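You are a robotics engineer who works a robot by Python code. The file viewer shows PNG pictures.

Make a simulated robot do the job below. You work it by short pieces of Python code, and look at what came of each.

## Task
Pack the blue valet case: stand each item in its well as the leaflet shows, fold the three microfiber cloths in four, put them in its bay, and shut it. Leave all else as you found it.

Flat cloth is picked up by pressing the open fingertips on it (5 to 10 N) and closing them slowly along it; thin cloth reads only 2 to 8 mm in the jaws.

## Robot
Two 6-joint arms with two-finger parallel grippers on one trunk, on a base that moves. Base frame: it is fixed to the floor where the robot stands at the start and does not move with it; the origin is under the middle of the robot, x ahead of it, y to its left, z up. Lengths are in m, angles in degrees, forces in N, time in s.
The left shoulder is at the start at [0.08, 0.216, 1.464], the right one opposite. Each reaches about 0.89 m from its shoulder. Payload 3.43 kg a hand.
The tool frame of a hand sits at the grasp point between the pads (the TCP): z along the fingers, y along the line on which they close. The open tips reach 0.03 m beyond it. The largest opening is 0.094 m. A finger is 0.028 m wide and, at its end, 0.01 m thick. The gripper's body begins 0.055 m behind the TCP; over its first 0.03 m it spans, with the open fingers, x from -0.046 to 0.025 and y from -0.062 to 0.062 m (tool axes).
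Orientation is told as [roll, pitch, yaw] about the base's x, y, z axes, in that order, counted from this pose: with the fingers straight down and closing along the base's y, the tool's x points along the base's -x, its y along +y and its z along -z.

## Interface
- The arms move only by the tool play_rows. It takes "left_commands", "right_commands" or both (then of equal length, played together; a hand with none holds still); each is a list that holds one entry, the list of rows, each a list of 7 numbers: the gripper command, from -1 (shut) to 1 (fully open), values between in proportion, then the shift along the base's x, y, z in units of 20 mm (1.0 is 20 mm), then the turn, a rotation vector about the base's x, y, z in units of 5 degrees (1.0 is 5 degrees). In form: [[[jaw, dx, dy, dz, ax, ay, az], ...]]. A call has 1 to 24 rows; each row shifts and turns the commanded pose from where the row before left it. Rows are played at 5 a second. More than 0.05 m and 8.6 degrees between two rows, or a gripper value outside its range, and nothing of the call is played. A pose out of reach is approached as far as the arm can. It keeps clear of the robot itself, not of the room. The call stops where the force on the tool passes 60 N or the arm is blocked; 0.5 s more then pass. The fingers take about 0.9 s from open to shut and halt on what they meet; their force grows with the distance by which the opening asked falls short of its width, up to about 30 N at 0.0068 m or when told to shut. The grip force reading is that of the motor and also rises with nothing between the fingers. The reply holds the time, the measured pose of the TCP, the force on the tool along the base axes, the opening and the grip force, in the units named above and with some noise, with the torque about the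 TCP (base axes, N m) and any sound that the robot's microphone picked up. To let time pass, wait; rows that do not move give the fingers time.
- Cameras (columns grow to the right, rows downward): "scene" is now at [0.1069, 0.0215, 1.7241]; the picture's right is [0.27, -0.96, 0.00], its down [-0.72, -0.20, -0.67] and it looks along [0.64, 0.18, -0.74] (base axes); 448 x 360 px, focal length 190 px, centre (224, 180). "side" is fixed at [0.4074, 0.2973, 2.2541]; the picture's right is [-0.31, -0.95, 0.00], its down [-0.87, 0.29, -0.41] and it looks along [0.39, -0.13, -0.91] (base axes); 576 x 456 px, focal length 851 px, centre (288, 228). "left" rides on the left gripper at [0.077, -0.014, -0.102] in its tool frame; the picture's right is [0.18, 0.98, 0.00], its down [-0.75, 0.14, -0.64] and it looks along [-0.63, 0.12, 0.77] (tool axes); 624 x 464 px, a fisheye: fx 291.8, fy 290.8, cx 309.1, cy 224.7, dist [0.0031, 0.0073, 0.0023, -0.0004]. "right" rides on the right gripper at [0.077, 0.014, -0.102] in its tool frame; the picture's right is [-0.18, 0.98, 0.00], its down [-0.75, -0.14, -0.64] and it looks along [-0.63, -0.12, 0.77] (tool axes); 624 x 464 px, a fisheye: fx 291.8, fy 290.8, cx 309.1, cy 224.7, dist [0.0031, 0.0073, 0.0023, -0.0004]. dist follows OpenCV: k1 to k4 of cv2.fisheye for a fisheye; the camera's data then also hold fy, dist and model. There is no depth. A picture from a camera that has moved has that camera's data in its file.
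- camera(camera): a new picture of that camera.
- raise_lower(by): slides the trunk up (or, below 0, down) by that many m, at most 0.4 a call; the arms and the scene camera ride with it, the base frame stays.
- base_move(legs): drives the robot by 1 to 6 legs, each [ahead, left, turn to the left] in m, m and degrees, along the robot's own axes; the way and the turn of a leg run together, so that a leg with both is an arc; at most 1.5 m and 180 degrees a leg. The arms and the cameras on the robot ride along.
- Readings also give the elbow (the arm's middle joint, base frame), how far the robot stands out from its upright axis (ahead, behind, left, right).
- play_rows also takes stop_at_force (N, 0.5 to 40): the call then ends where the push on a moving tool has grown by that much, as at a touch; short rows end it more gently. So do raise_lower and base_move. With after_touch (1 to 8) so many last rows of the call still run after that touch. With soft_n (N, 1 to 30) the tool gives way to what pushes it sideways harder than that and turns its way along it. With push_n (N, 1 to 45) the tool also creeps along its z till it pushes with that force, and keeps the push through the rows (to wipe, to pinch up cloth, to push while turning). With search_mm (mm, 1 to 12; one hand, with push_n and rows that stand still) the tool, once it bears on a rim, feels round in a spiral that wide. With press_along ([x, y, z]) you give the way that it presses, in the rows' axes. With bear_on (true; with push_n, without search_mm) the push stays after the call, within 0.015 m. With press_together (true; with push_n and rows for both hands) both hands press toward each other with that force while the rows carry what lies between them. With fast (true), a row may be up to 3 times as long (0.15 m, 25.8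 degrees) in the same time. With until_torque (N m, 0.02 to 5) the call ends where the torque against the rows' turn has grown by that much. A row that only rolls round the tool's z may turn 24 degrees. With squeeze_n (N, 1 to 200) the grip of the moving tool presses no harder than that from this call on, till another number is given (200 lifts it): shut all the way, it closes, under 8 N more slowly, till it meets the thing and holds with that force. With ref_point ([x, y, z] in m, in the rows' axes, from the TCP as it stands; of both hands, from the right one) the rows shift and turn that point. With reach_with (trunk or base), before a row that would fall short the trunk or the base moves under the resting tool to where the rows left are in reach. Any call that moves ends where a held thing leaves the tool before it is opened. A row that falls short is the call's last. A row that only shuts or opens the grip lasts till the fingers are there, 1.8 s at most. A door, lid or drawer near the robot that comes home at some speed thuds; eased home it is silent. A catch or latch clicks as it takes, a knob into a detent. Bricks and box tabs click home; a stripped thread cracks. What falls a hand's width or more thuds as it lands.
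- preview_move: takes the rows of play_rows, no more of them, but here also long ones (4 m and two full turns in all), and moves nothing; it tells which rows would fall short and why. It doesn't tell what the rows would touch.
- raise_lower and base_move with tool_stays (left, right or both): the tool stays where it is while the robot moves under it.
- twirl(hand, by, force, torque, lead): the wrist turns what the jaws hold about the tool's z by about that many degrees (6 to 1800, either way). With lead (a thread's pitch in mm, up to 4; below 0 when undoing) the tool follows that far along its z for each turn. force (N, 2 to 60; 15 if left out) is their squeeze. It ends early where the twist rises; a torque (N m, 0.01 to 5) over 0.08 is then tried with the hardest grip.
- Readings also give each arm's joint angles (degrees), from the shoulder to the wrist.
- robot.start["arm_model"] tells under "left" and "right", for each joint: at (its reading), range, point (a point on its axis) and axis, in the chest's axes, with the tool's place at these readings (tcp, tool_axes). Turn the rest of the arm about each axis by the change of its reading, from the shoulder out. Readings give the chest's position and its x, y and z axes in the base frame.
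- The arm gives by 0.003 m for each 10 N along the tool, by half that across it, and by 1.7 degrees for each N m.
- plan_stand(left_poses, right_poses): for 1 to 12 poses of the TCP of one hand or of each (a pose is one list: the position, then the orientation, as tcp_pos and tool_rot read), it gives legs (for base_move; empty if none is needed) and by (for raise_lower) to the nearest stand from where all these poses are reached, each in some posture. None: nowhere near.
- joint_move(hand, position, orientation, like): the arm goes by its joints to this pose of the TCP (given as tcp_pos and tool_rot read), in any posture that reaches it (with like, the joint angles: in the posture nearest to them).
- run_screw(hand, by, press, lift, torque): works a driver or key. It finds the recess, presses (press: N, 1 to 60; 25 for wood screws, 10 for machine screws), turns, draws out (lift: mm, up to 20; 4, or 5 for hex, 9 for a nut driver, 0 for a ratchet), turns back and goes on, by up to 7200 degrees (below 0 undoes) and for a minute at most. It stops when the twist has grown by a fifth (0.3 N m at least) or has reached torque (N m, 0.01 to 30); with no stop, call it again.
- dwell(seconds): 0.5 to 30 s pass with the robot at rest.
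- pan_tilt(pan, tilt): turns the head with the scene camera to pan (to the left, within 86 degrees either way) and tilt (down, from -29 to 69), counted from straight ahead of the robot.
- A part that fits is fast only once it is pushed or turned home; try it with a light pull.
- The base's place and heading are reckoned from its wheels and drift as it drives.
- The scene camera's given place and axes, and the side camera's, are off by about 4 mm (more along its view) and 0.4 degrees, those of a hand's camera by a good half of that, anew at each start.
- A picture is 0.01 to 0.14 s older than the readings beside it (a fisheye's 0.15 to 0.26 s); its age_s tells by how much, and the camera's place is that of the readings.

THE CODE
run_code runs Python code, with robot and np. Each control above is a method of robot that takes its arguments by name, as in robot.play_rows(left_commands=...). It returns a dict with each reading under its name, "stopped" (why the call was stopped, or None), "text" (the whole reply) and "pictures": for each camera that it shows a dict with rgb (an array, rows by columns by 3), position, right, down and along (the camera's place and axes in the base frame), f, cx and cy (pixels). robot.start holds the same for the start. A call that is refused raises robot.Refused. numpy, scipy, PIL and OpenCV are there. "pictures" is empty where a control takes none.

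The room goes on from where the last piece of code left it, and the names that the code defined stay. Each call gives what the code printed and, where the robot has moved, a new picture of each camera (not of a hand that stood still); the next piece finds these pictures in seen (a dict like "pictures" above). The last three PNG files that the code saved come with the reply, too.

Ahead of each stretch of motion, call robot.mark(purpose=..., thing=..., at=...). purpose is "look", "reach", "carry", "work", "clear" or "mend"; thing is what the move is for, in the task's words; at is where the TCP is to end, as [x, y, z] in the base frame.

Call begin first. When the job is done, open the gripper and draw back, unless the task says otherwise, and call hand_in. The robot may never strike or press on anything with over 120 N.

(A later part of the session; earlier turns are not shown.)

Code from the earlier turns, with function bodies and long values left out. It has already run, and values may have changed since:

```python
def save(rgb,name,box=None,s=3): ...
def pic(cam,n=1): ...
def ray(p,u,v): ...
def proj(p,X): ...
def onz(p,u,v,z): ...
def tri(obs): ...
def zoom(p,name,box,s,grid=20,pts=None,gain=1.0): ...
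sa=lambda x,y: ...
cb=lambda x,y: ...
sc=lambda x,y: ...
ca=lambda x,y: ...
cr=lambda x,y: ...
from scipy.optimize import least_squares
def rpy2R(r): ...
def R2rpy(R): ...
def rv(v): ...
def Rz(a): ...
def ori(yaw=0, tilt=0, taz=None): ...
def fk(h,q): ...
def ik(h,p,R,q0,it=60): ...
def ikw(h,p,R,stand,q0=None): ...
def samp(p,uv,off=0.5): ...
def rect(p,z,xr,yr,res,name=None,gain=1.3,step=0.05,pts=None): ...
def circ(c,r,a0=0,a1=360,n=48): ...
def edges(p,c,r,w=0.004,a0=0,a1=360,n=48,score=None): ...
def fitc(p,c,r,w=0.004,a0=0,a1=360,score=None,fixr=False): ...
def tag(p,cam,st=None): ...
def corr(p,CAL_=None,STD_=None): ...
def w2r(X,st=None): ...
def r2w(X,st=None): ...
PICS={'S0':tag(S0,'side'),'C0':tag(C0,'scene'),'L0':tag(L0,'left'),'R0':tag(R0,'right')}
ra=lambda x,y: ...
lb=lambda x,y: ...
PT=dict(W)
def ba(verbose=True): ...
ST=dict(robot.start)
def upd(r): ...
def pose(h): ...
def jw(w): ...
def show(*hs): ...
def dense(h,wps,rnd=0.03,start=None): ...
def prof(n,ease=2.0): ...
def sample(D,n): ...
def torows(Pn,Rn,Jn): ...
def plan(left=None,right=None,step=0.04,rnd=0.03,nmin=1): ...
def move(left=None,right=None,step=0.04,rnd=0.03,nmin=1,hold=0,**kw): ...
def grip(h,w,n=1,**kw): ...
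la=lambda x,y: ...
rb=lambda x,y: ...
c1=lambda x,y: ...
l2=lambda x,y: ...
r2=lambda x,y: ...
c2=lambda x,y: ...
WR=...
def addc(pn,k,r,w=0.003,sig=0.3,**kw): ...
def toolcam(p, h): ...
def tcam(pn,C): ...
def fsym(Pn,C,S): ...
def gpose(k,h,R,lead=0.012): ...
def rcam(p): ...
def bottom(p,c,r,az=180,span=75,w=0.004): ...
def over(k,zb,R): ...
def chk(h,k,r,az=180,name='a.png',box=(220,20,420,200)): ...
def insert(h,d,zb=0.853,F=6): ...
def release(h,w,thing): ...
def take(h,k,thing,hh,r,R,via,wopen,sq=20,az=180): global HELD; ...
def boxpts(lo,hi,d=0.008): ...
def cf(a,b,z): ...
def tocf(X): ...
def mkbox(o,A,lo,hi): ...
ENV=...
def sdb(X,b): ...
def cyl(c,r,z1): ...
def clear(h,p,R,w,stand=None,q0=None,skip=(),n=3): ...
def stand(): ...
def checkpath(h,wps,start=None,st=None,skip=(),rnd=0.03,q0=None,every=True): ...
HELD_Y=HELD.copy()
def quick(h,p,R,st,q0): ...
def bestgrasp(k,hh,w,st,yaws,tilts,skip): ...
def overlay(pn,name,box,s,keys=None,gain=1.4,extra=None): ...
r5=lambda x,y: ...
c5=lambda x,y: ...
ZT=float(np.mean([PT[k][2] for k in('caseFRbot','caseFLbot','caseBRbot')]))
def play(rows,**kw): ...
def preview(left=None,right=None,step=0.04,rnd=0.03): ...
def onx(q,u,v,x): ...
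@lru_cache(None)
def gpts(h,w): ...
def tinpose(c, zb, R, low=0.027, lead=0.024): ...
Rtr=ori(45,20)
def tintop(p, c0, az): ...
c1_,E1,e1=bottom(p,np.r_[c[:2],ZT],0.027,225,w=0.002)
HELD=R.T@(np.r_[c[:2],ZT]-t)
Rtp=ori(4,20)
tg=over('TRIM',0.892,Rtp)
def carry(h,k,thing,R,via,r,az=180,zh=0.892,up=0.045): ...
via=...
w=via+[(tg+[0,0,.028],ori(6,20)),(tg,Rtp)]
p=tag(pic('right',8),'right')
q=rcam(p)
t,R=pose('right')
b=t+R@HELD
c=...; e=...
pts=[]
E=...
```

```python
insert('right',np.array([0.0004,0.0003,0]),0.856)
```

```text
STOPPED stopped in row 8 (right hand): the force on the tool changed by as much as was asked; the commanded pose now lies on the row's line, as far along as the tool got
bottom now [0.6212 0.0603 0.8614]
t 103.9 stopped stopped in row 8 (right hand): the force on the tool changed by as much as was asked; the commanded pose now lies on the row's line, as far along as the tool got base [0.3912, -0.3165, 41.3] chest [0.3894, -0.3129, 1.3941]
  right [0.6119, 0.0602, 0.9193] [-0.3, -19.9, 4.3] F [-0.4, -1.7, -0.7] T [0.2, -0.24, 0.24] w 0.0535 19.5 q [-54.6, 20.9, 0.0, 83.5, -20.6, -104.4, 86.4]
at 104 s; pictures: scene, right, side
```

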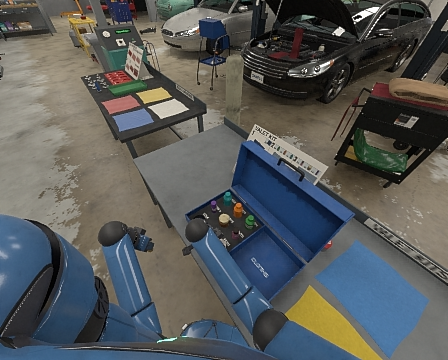

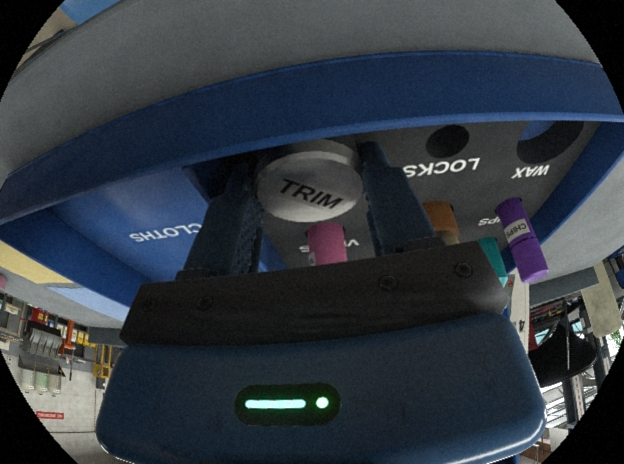

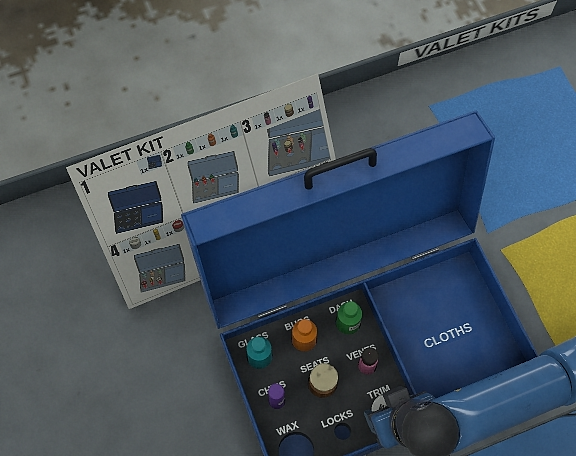

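```python
ENV['iTRIM']=cyl(PT['TRIM'],.028,.906)
t,R=pose('right');Rw_=ori(112,20);gw=tinpose(w2r(PT['wax']),ZT,Rw_,low=0.0245,lead=0.03)
via=[(t+[0,0,0.05],ori(8,20)),([0.67,-0.06,0.975],ori(28,22),jw(0.06)),([0.735,-0.15,0.975],ori(35,20),jw(0.074)),([0.81,-0.275,0.975],ori(40,17)),([0.97,-0.29,0.97],ori(80,18)),(gw+[0.008,-0.035,0.055],Rw_),(gw,Rw_)]
checkpath('right',via,start=(t,R,jw(.06)),skip=('wax','iTRIM','foam'))
if preview(right=via):
    release('right',0.0595,'white TRIM tin')
    robot.mark(purpose='reach',thing='red WAX tin',at=list(gw))
    r=move(right=via,step=0.04);show('right');print(gw)
    p=tag(pic('right',3),'right');q=rcam(p);c0=w2r(PT['wax'])
    zoom(p,'a.png',(200,40,420,240),6,gain=1.3,pts=np.r_[proj(q,circ(c0,.0263)),proj(q,circ(np.r_[c0[:2],ZT],.0272))])
```

```text
n 44 max ik err 0.0001 end q [  18.   20.    0.   83.   20. -102.  -84.] max|q6| 113.0 max dq 6.0
   ((0.003, 'fing', 'div'), 0, array([0.612, 0.06 , 0.919]), array([ -55.,   21.,    0.,   83.,  -21., -104.,   87.]), np.float64(0.0))
   ((0.022, 'body', 'lid'), 44, array([ 1.004, -0.172,  0.911]), array([  18.,   20.,    0.,   83.,   20., -102.,  -84.]), np.float64(0.0001))
   ((0.026, 'fing', 'lid'), 42, array([ 1.007, -0.184,  0.931]), array([  20.,   20.,    0.,   87.,   21., -106.,  -85.]), np.float64(0.0))
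   ((0.032, 'fing', 'wallR'), 15, array([ 0.739, -0.157,  0.975]), array([ -27.,  -13.,    0.,  135.,  -11., -104.,   29.]), np.float64(0.0))
every row is in reach
t 110.8 stopped None base [0.3911, -0.3166, 41.3] chest [0.3891, -0.3139, 1.3942]
  right [1.0043, -0.1725, 0.9116] [0.3, -20.0, 111.8] F [0.6, -2.0, 1.0] T [0.22, -0.11, 0.11] w 0.0725 0.1 q [18.4, 20.2, 0.0, 83.2, 20.5, -102.4, -84.3]
[ 1.0041 -0.1715  0.9112]
at 111 s; pictures: scene, right, side, a.png
```

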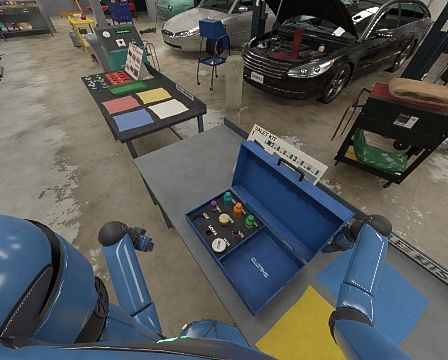

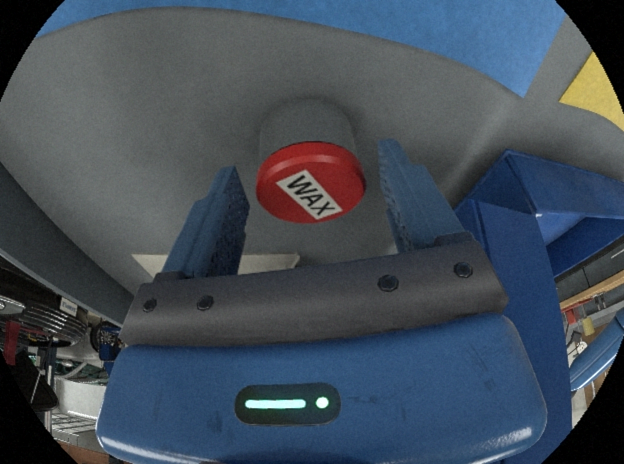

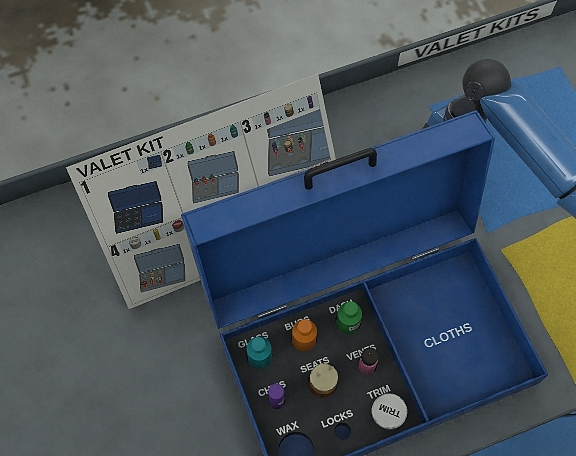

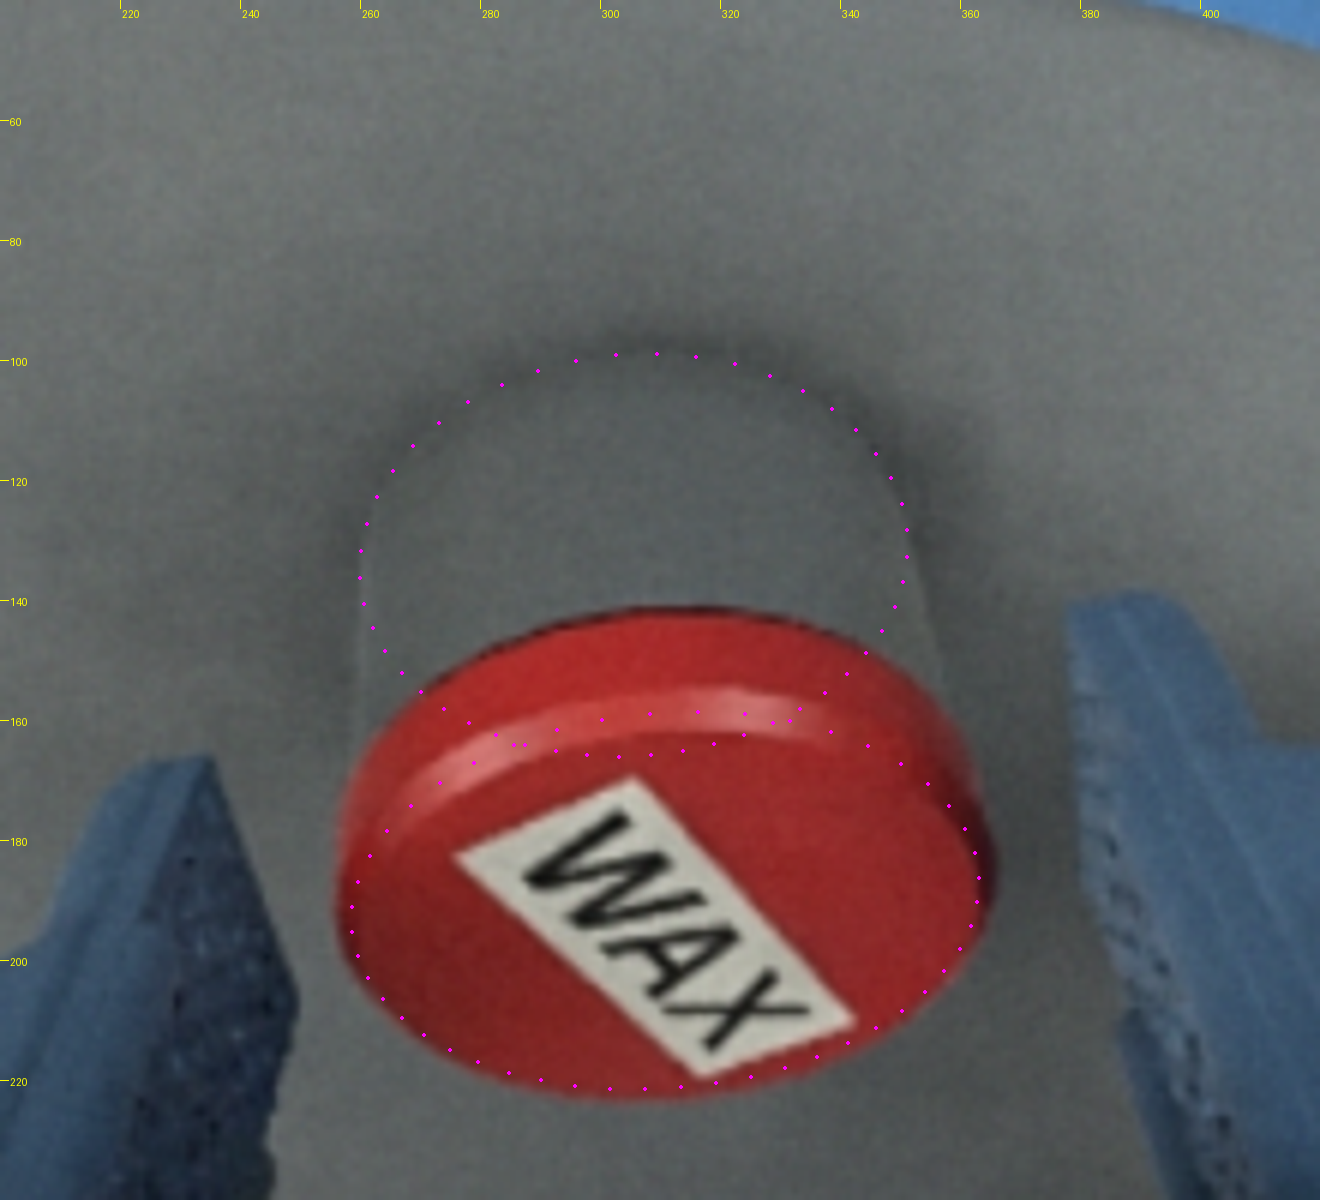

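```python
grip('right',0,squeeze_n=22);show('right')
p=tag(pic('right',3),'right');q=rcam(p);t,R=pose('right')
c,E,e=tintop(p,w2r(PT['wax']),112);print(c,w2r(PT['wax']),e)
HELD=R.T@(np.r_[c[:2],ZT]-t);print(HELD)
Rwp=ori(19,20);tg=over('WAX',0.892,Rwp)
via=[(t+[0.008,-0.03,0.06],Rw_),([0.97,-0.29,0.98],ori(75,19)),([0.81,-0.275,0.985],ori(38,19)),([0.73,-0.14,0.987],ori(35,22)),([0.625,0.04,0.987],ori(28,21))]
w=via+[(tg+[0,0,.032],Rwp),(tg,Rwp)];checkpath('right',w+[(tg-[0,0,.031],Rwp)],start=(t,R,jw(.055)),skip=('wax','foam'))
if 0.05<ST['right_gripper_width']<0.058 and preview(right=w+[(tg-[0,0,.031],Rwp)]):
    del ENV['wax']
    robot.mark(purpose='carry',thing='red WAX tin',at=list(over('WAX',0.861,Rwp)))
    r=move(right=w,hold=1);show('right')
    p=tag(pic('right',6),'right');q=rcam(p);t,R=pose('right');b=t+R@HELD
    c,r_,E0,e=fitc(q,w2r(PT['LOCKS']),WR['LOCKS'],0.003);print('LOCKS',(c-w2r(PT['LOCKS']))*1000,2*r_,e)
    c,E,e=bottom(p,b,.0272,199,span=70,w=.003);print('foot',(c-b)*1000,e,'model well-foot',(w2r(PT['WAX'])-b)*1000)
    zoom(p,'a.png',(200,60,420,240),7,gain=2,pts=np.concatenate([proj(q,E),proj(q,E0),proj(q,circ(w2r(PT['WAX']),.0295,n=72))]))
```

```text
t 112.3 stopped None base [0.3912, -0.3166, 41.3] chest [0.389, -0.3137, 1.3942]
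  right [1.0043, -0.1726, 0.9117] [0.2, -20.0, 111.8] F [-0.6, -1.4, 0.9] T [0.24, -0.29, 0.05] w 0.054 19.7 q [18.4, 20.2, 0.0, 83.2, 20.5, -102.4, -84.3]
[ 0.9998 -0.1607  0.897 ] [ 1.0003 -0.162   0.897 ] 0.00021578439274297367
[ 0.0081 -0.0004  0.0593]
n 53 max ik err 0.0002 end q [-54.  54.   0.  26. -20. -75.  81.] max|q6| 113.0 max dq 9.0
   ((0.002, 'fing', 'wallF'), 53, array([0.598, 0.215, 0.919]), array([-54.,  54.,   0.,  26., -20., -75.,  81.]), np.float64(0.0001))
   ((0.009, 'fing', 'wallL'), 51, array([0.598, 0.215, 0.942]), array([-54.,  51.,   0.,  35., -20., -82.,  79.]), np.float64(0.0001))
   ((0.023, 'body', 'lid'), 0, array([ 1.004, -0.173,  0.912]), array([  18.,   20.,    0.,   83.,   20., -102.,  -84.]), np.float64(0.0))
   ((0.039, 'fing', 'lid'), 4, array([ 1.011, -0.203,  0.969]), array([  22.,   21.,    0.,   92.,   22., -113.,  -84.]), np.float64(0.0))
right hand would fall short: row 24 (row 24: the arm would meet the robot's body; short by 0.014 m and 0.0 degrees; the last pose is in reach with the trunk moved by -0.15 m; with reach_with the robot looks for a place from which the rows are in reach)
at 112 s; pictures: scene, right, side
```

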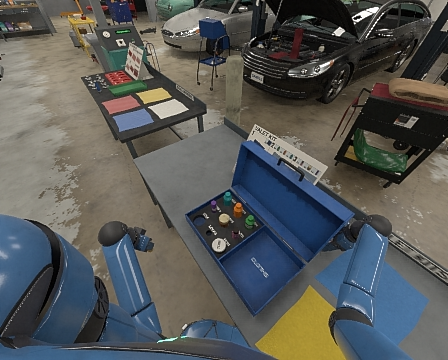

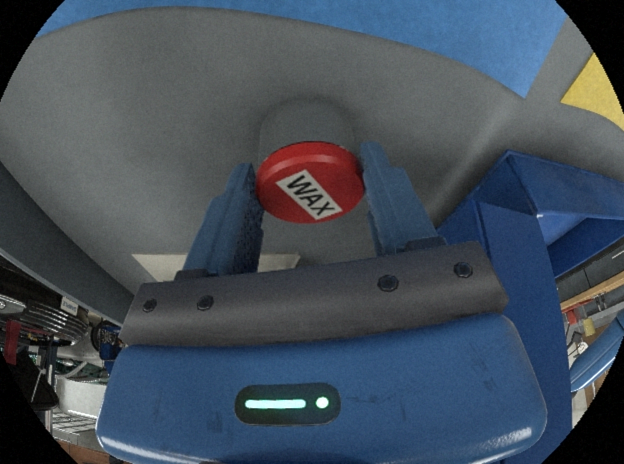

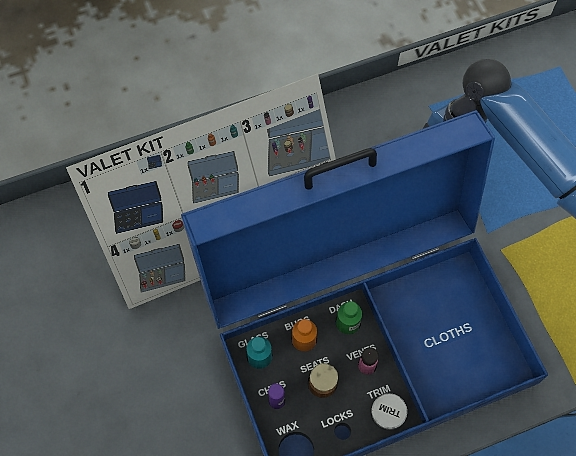

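```python
Rwp=ori(18,20);tg=over('WAX',0.893,Rwp);w=via+[(tg+[0,0,.032],Rwp),(tg,Rwp)]
if preview(right=w):
    del ENV['wax']
    robot.mark(purpose='carry',thing='red WAX tin',at=list(over('WAX',0.861,Rwp)))
    r=move(right=w,hold=1);show('right')
    p=tag(pic('right',6),'right');q=rcam(p);t,R=pose('right');b=t+R@HELD
    c,r_,E0,e=fitc(q,w2r(PT['LOCKS']),WR['LOCKS'],0.003);print('LOCKS',(c-w2r(PT['LOCKS']))*1000,2*r_,e)
    c,E,e=bottom(p,b,.0272,199,span=70,w=.003);print('foot',(c-b)*1000,e,'model well-foot',(w2r(PT['WAX'])-b)*1000)
    zoom(p,'a.png',(200,60,420,240),7,gain=2,pts=np.concatenate([proj(q,E),proj(q,E0),proj(q,circ(w2r(PT['WAX']),.0295,n=72))]))
```

```text
every row is in reach
t 118.8 stopped None base [0.3912, -0.3166, 41.3] chest [0.3892, -0.314, 1.3942]
  right [0.5977, 0.2146, 0.9509] [0.1, -20.0, 18.3] F [-0.1, -1.9, 0.5] T [0.27, 0.07, 0.16] w 0.0542 20.1 q [-54.3, 50.2, 0.0, 38.0, -19.6, -83.9, 78.6]
LOCKS [-3.4608  0.6611  0.    ] 0.026280489918670064 0.0001494993548225576
foot [-2.4933 -0.1625  0.    ] 0.00018576594942078077 model well-foot [ 0.1939  0.5672 -9.8498]
at 119 s; pictures: scene, right, side, a.png
```

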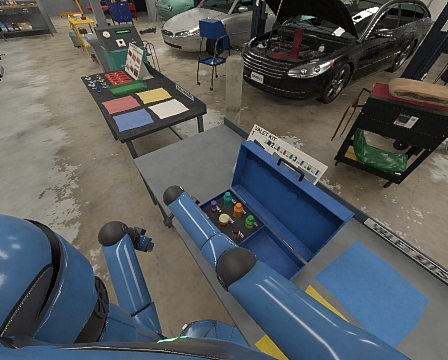

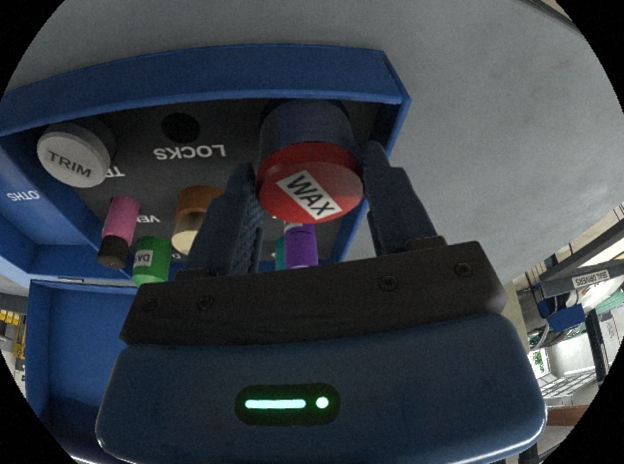

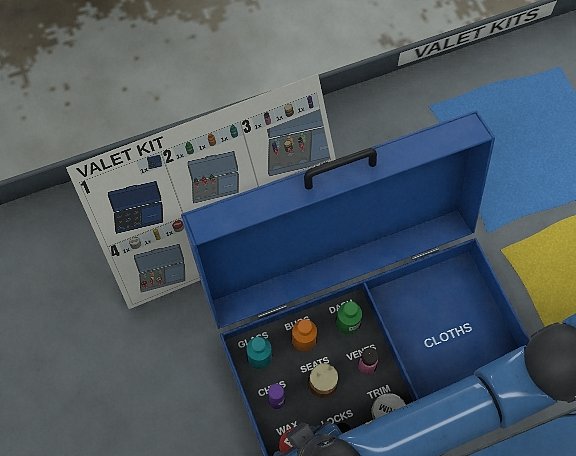

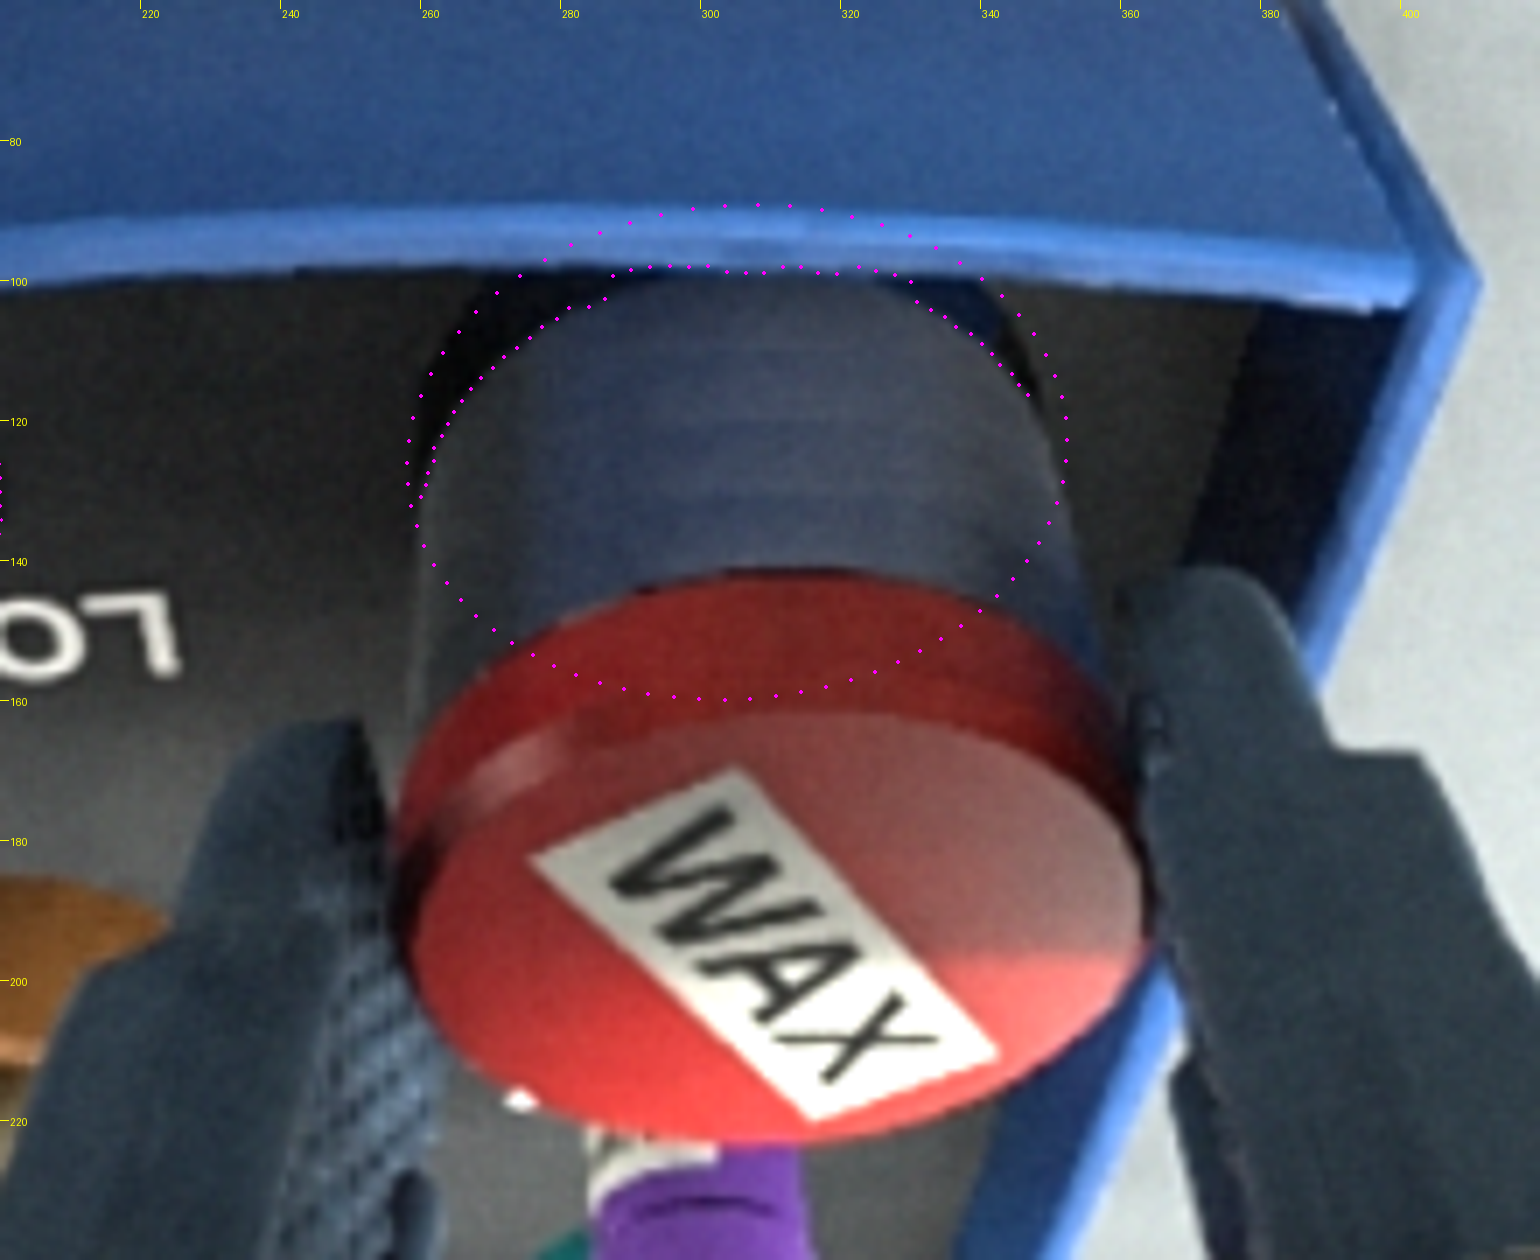

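```python
def arcs(q,c,r,arcl,w=0.003,score=None):
    E=np.concatenate([edges(q,c,r,w,a0,a1,20,score)[0] for a0,a1 in arcl])
    o=least_squares(lambda v:np.hypot(E[:,0]-v[0],E[:,1]-v[1])-r,c[:2],loss='cauchy',f_scale=.0003,x_scale=.001);return o.x,E,np.median(np.abs(o.fun))
sc_=lambda g,I:np.maximum(g[...,0],0)
wc,E,e=arcs(q,w2r(PT['WAX'])+[-.002,-.001,0],.029,((130,150),(238,275)),0.002,sc_);fc,E1,e1=arcs(q,b+[-.002,0,0],.0272,((130,165),(228,275)),0.0015)
print(wc,e,fc,e1,(wc-fc)*1000)
zoom(p,'a.png',(240,80,380,150),10,gain=3,pts=proj(q,np.r_[E,E1]))
```

```text
[0.6096 0.2181] 0.00017197540434803378 [0.6075 0.2181] 6.956117912464317e-05 [ 2.1268 -0.0063]
at 119 s; pictures: a.png
```

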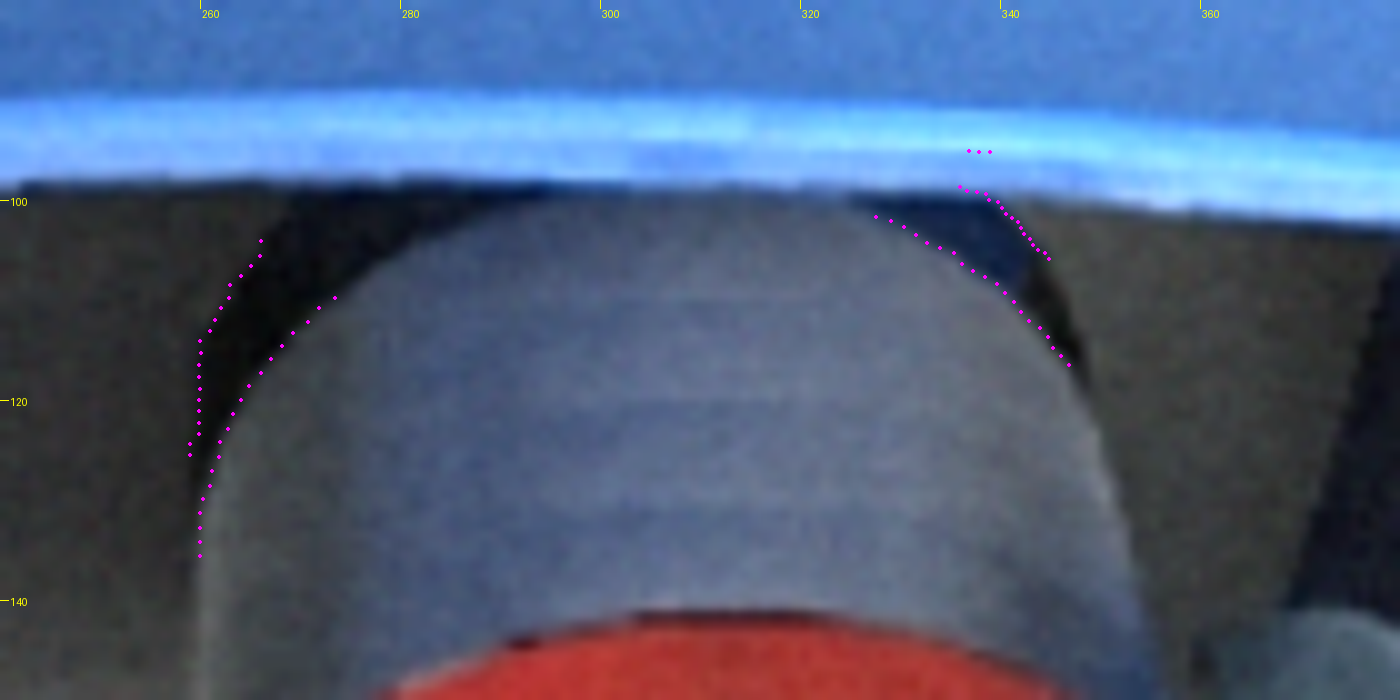

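```python
r=play({'right':[[-1,0.025,-0.025,-0.2,0,0,0],[-1,0,0,-0.25,0,0,0],[-1,0,0,-0.25,0,0,0]]},stop_at_force=6);show('right')
if not r['stopped']:
    r=upd(robot.raise_lower(by=-0.023,stop_at_force=6));show('right')
t,R=pose('right');print(t+R@HELD)
```

```text
t 119.8 stopped None base [0.3911, -0.3166, 41.3] chest [0.389, -0.3133, 1.3941]
  right [0.5989, 0.2151, 0.9367] [0.0, -20.0, 18.3] F [-0.2, -1.8, 0.0] T [0.14, -0.1, 0.26] w 0.0542 19.6 q [-54.2, 51.2, 0.0, 33.4, -19.8, -80.5, 79.8]
t 121.8 stopped the force on the tool changed by as much as was asked; the commanded pose is now the measured one base [0.3911, -0.3165, 41.3] chest [0.3891, -0.3129, 1.3757]
  right [0.5986, 0.2164, 0.9199] [-0.1, -20.0, 18.3] F [0.7, -2.1, 0.2] T [0.38, 0.09, 0.26] w 0.0542 19.7 q [-54.2, 51.7, 0.0, 32.9, -19.8, -80.6, 79.8]
[0.6108 0.2199 0.8614]
at 122 s; pictures: scene, right, left, side
```

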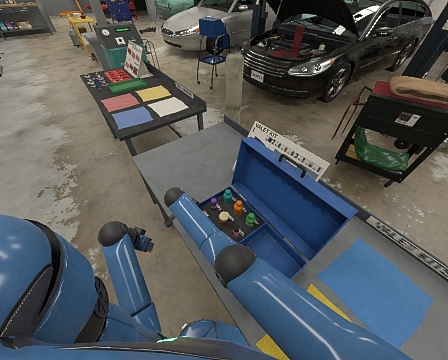

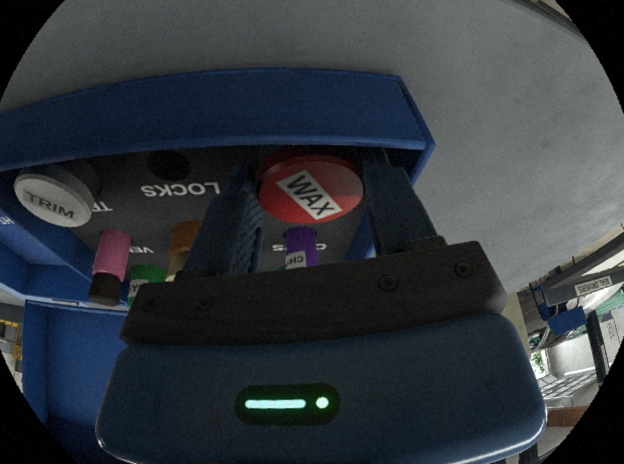

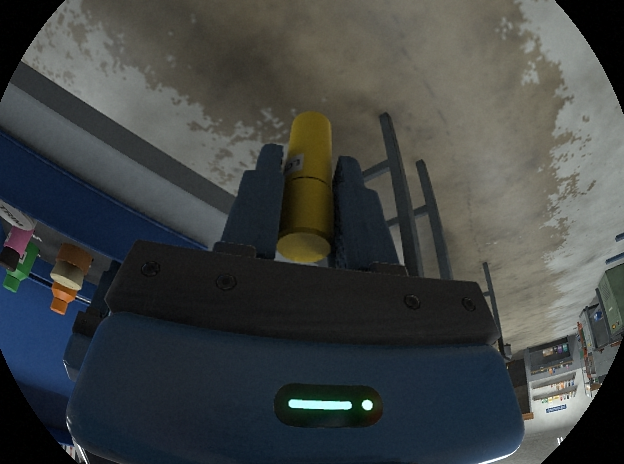

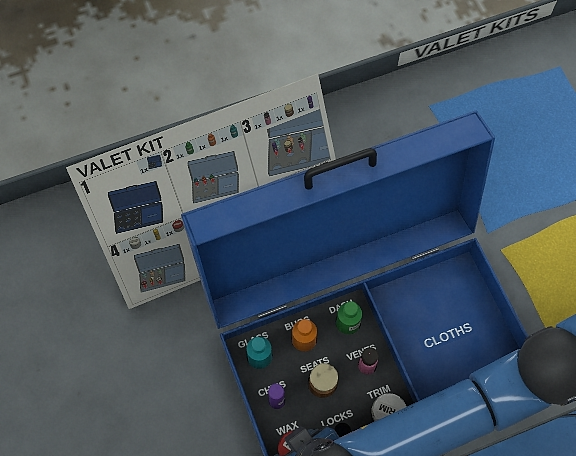

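```python
ENV['iWAX']=cyl(PT['WAX'],.028,.906)
release('right',0.0595,'red WAX tin');show('right')
r=upd(robot.raise_lower(by=0.088));show()
HELD=HELD_Y.copy();Ryp=ori(10,11.9);tg=over('LOCKS',0.889,Ryp)+[0,0,0];print(tg)
def rel(a,b_,z):
    hd=ST['robot x, y, heading'][2];return np.r_[ST['robot x, y, heading'][:2],0]+Rz(hd)@[a,b_,z]
Rw=[([0.62,-0.05,1.01],ori(45,12)),(rel(0.33,-0.20,1.0),ori(41+60,0),jw(0.04))]
Lw=[([0.42,0.19,1.01],ori(35,15)),([0.53,0.16,1.005],ori(20,13)),(tg+[0,0,0.04],Ryp),(tg,Ryp)]
checkpath('right',Rw);checkpath('left',Lw,start=(*pose('left'),jw(.027)));preview(Lw,Rw)
```

```text
t 122.5 stopped None base [0.3911, -0.3166, 41.3] chest [0.389, -0.3136, 1.3757]
  right [0.5985, 0.2161, 0.9198] [-0.1, -20.0, 18.3] F [0.7, -2.0, 0.6] T [0.38, 0.06, 0.24] w 0.0592 0.0 q [-54.2, 51.9, 0.0, 32.4, -19.8, -80.4, 79.9]
t 124.2 stopped None base [0.3911, -0.3166, 41.3] chest [0.389, -0.3136, 1.4627]
  left [0.3699, 0.2046, 1.0088] [0.2, -16.2, 41.2] F [3.1, 2.0, 0.9] T [-0.32, 0.53, 0.13] w 0.0267 17.1 q [44.3, -11.5, 0.0, 127.4, 11.4, -103.8, -40.4]
  right [0.5986, 0.2163, 1.0073] [-0.1, -20.0, 18.3] F [0.3, -2.0, -0.6] T [0.22, 0.0, 0.2] w 0.0592 0.0 q [-54.2, 51.9, 0.0, 32.5, -19.8, -80.5, 79.8]
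[0.6133 0.1378 0.9572]
n 28 max ik err 0.0023 end q [  -3.  -14.    0.  130.   -0. -115.  -57.] max|q6| 115.0 max dq 11.0
   ((0.06, 'fing', 'iVENTS'), 7, array([0.61 , 0.079, 1.009]), array([ -52.,   21.,    0.,   88.,  -14., -101.,   58.]), np.float64(0.0))
   ((0.062, 'fing', 'wallR'), 22, array([ 0.717, -0.177,  1.004]), array([ -22.,  -12.,    0.,  129.,    0., -112.,  -18.]), np.float64(0.0))
   ((0.065, 'fing', 'wallF'), 0, array([0.599, 0.216, 1.007]), array([-54.,  52.,   0.,  32., -20., -80.,  80.]), np.float64(0.0))
   ((0.067, 'fing', 'div'), 11, array([ 0.617, -0.008,  1.01 ]), array([ -50.,    7.,    0.,  108.,  -11., -107.,   47.]), np.float64(0.0))
n 14 max ik err 0.0002 end q [ -0.  -0.   0. 107.   6. -97. -30.] max|q6| 105.0 max dq 5.0
   ((0.028, 'fing', 'wallF'), 14, array([0.613, 0.138, 0.957]), array([ -0.,  -0.,   0., 107.,   6., -97., -30.]), np.float64(0.0001))
   ((0.15, 'fing', 'table'), 2, array([0.399, 0.196, 1.01 ]), array([  38.,  -11.,    0.,  128.,   10., -104.,  -38.]), np.float64(0.0))
every row is in reach
at 124 s; pictures: scene, right, left, side
```

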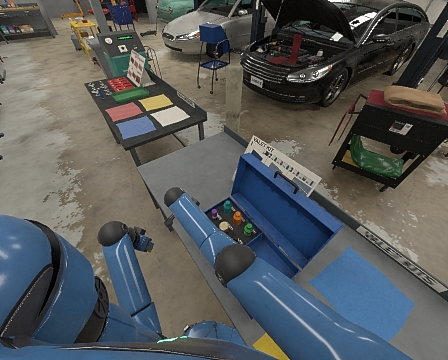

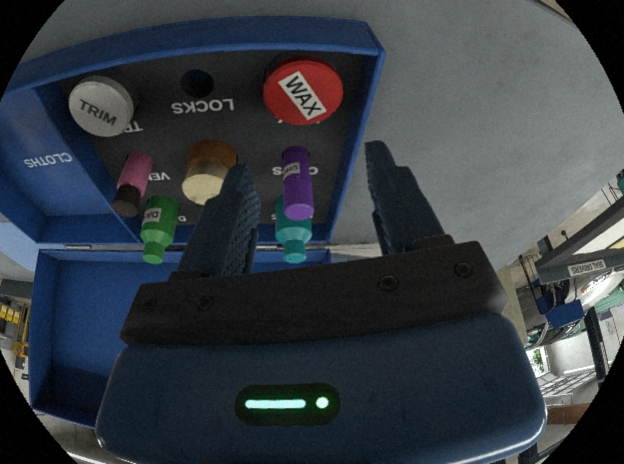

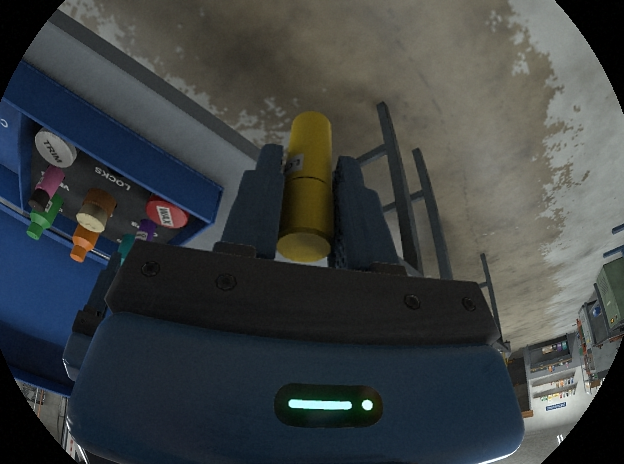

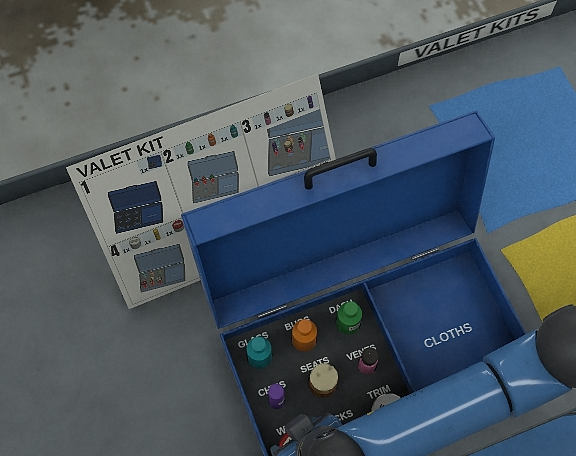

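```python
Rw=[([0.62,-0.05,1.01],ori(45,12)),(rel(0.33,-0.20,0.985),ori(41+70,0),jw(0.04))]
robot.mark(purpose='carry',thing='yellow LOCKS tube',at=list(over('LOCKS',0.861,Ryp)))
r=move(Lw,Rw,hold=1);show()
p,c,wc=chk('left','LOCKS',0.0115,190)
```

```text
t 128.4 stopped None base [0.3911, -0.3166, 41.3] chest [0.389, -0.3138, 1.4628]
  left [0.6136, 0.137, 0.9577] [0.0, -11.9, 10.3] F [2.0, -2.0, -0.3] T [0.21, 0.51, 0.24] w 0.0267 17.6 q [-0.5, -0.2, 0.0, 107.3, 6.1, -96.8, -29.2]
  right [0.7707, -0.2499, 0.9862] [-0.1, -0.1, 110.9] F [-0.7, -0.8, -0.2] T [0.06, -0.08, 0.02] w 0.0403 0.0 q [-2.7, -15.1, 0.0, 127.7, 0.0, -112.5, -66.9]
bottom [0.6154 0.1378 0.8895] slip [-0.7 -0.4  0. ] 0.00012 well [0.6134 0.1381 0.8826] vs model [-2.3 -0.9  0. ] 9e-05 well-bottom [-2.   0.2 -6.9]
at 128 s; pictures: scene, right, left, side, a.png
```

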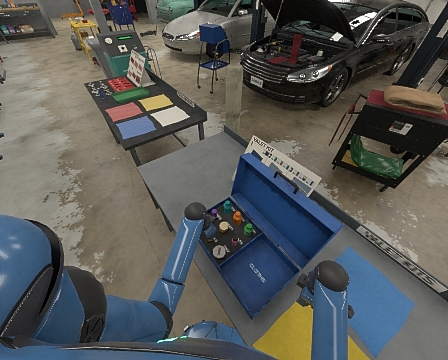

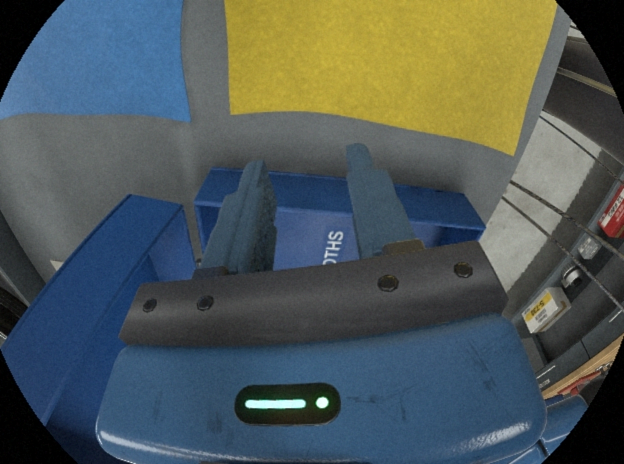

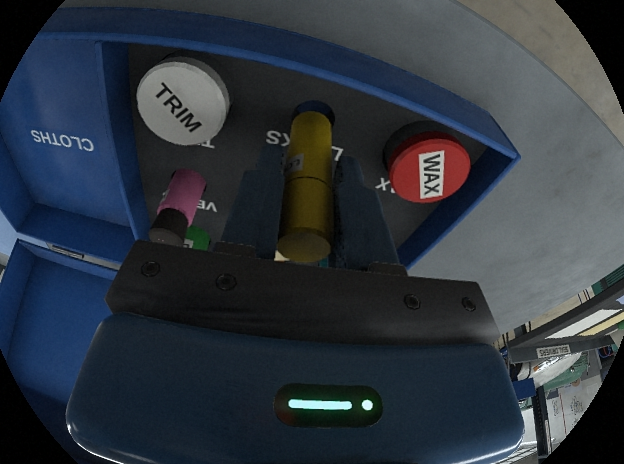

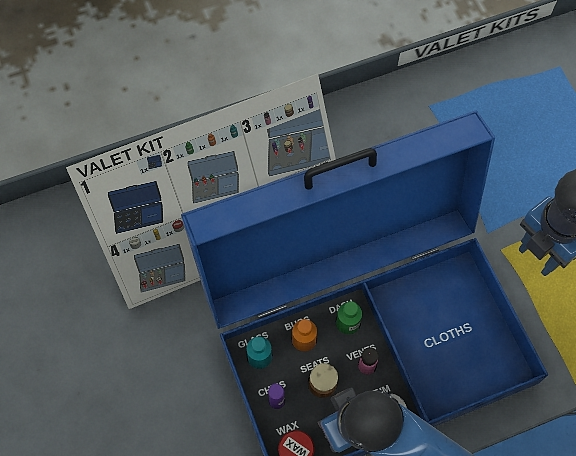

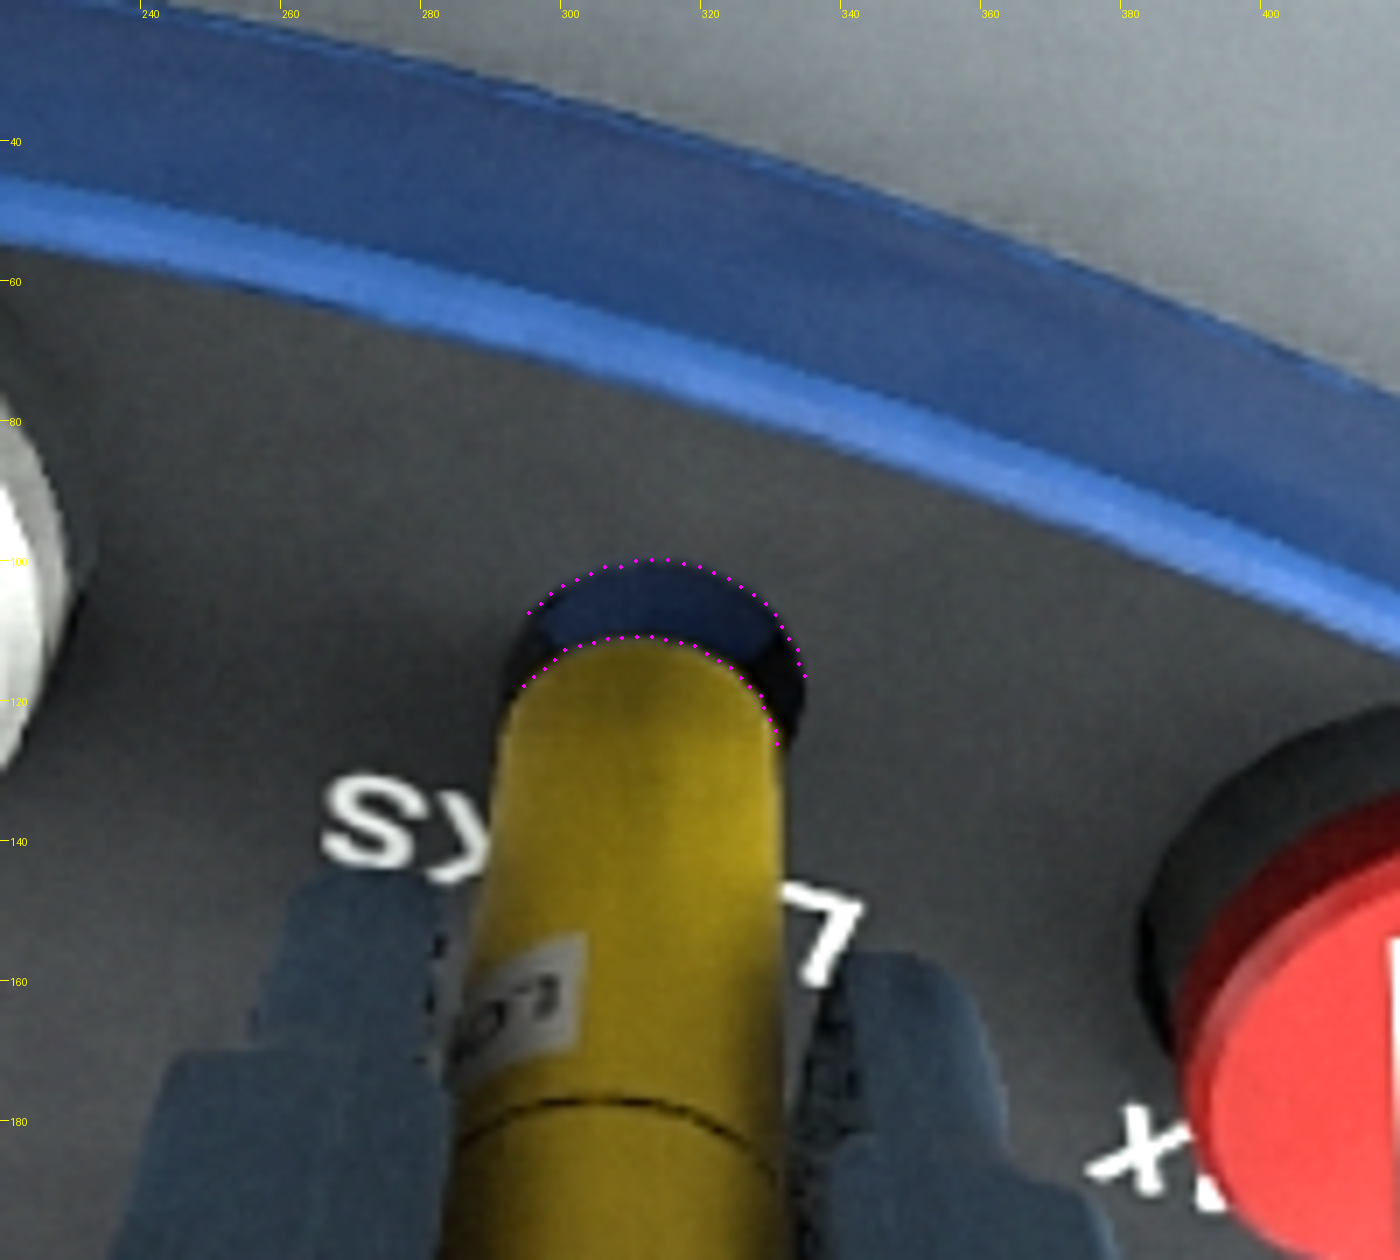

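```python
PICS['R10']=tag(pic('right',4),'right')
insert('left',np.array([-0.001,0.0004,0]),0.854)
rect(corr(PICS['R2']),ZT+.001,(0.5,1.0),(-0.88,-0.18),0.0006,'a.png',gain=1.2)
zoom(PICS['R2'],'b.png',(20,175,140,265),11,gain=1.3,grid=10)
```

```text
STOPPED stopped in row 8 (left hand): the force on the tool changed by as much as was asked; the commanded pose now lies on the row's line, as far along as the tool got
bottom now [0.6159 0.1385 0.8591]
t 130.7 stopped stopped in row 8 (left hand): the force on the tool changed by as much as was asked; the commanded pose now lies on the row's line, as far along as the tool got base [0.3912, -0.3166, 41.3] chest [0.3891, -0.3138, 1.4627]
  left [0.6134, 0.1374, 0.9273] [-0.1, -11.9, 10.3] F [1.3, 0.5, 1.4] T [-0.06, 0.34, -0.04] w 0.0267 16.3 q [-0.4, -0.8, 0.0, 102.5, 6.2, -91.4, -30.0]
at 131 s; pictures: scene, left, side, a.png, b.png
```

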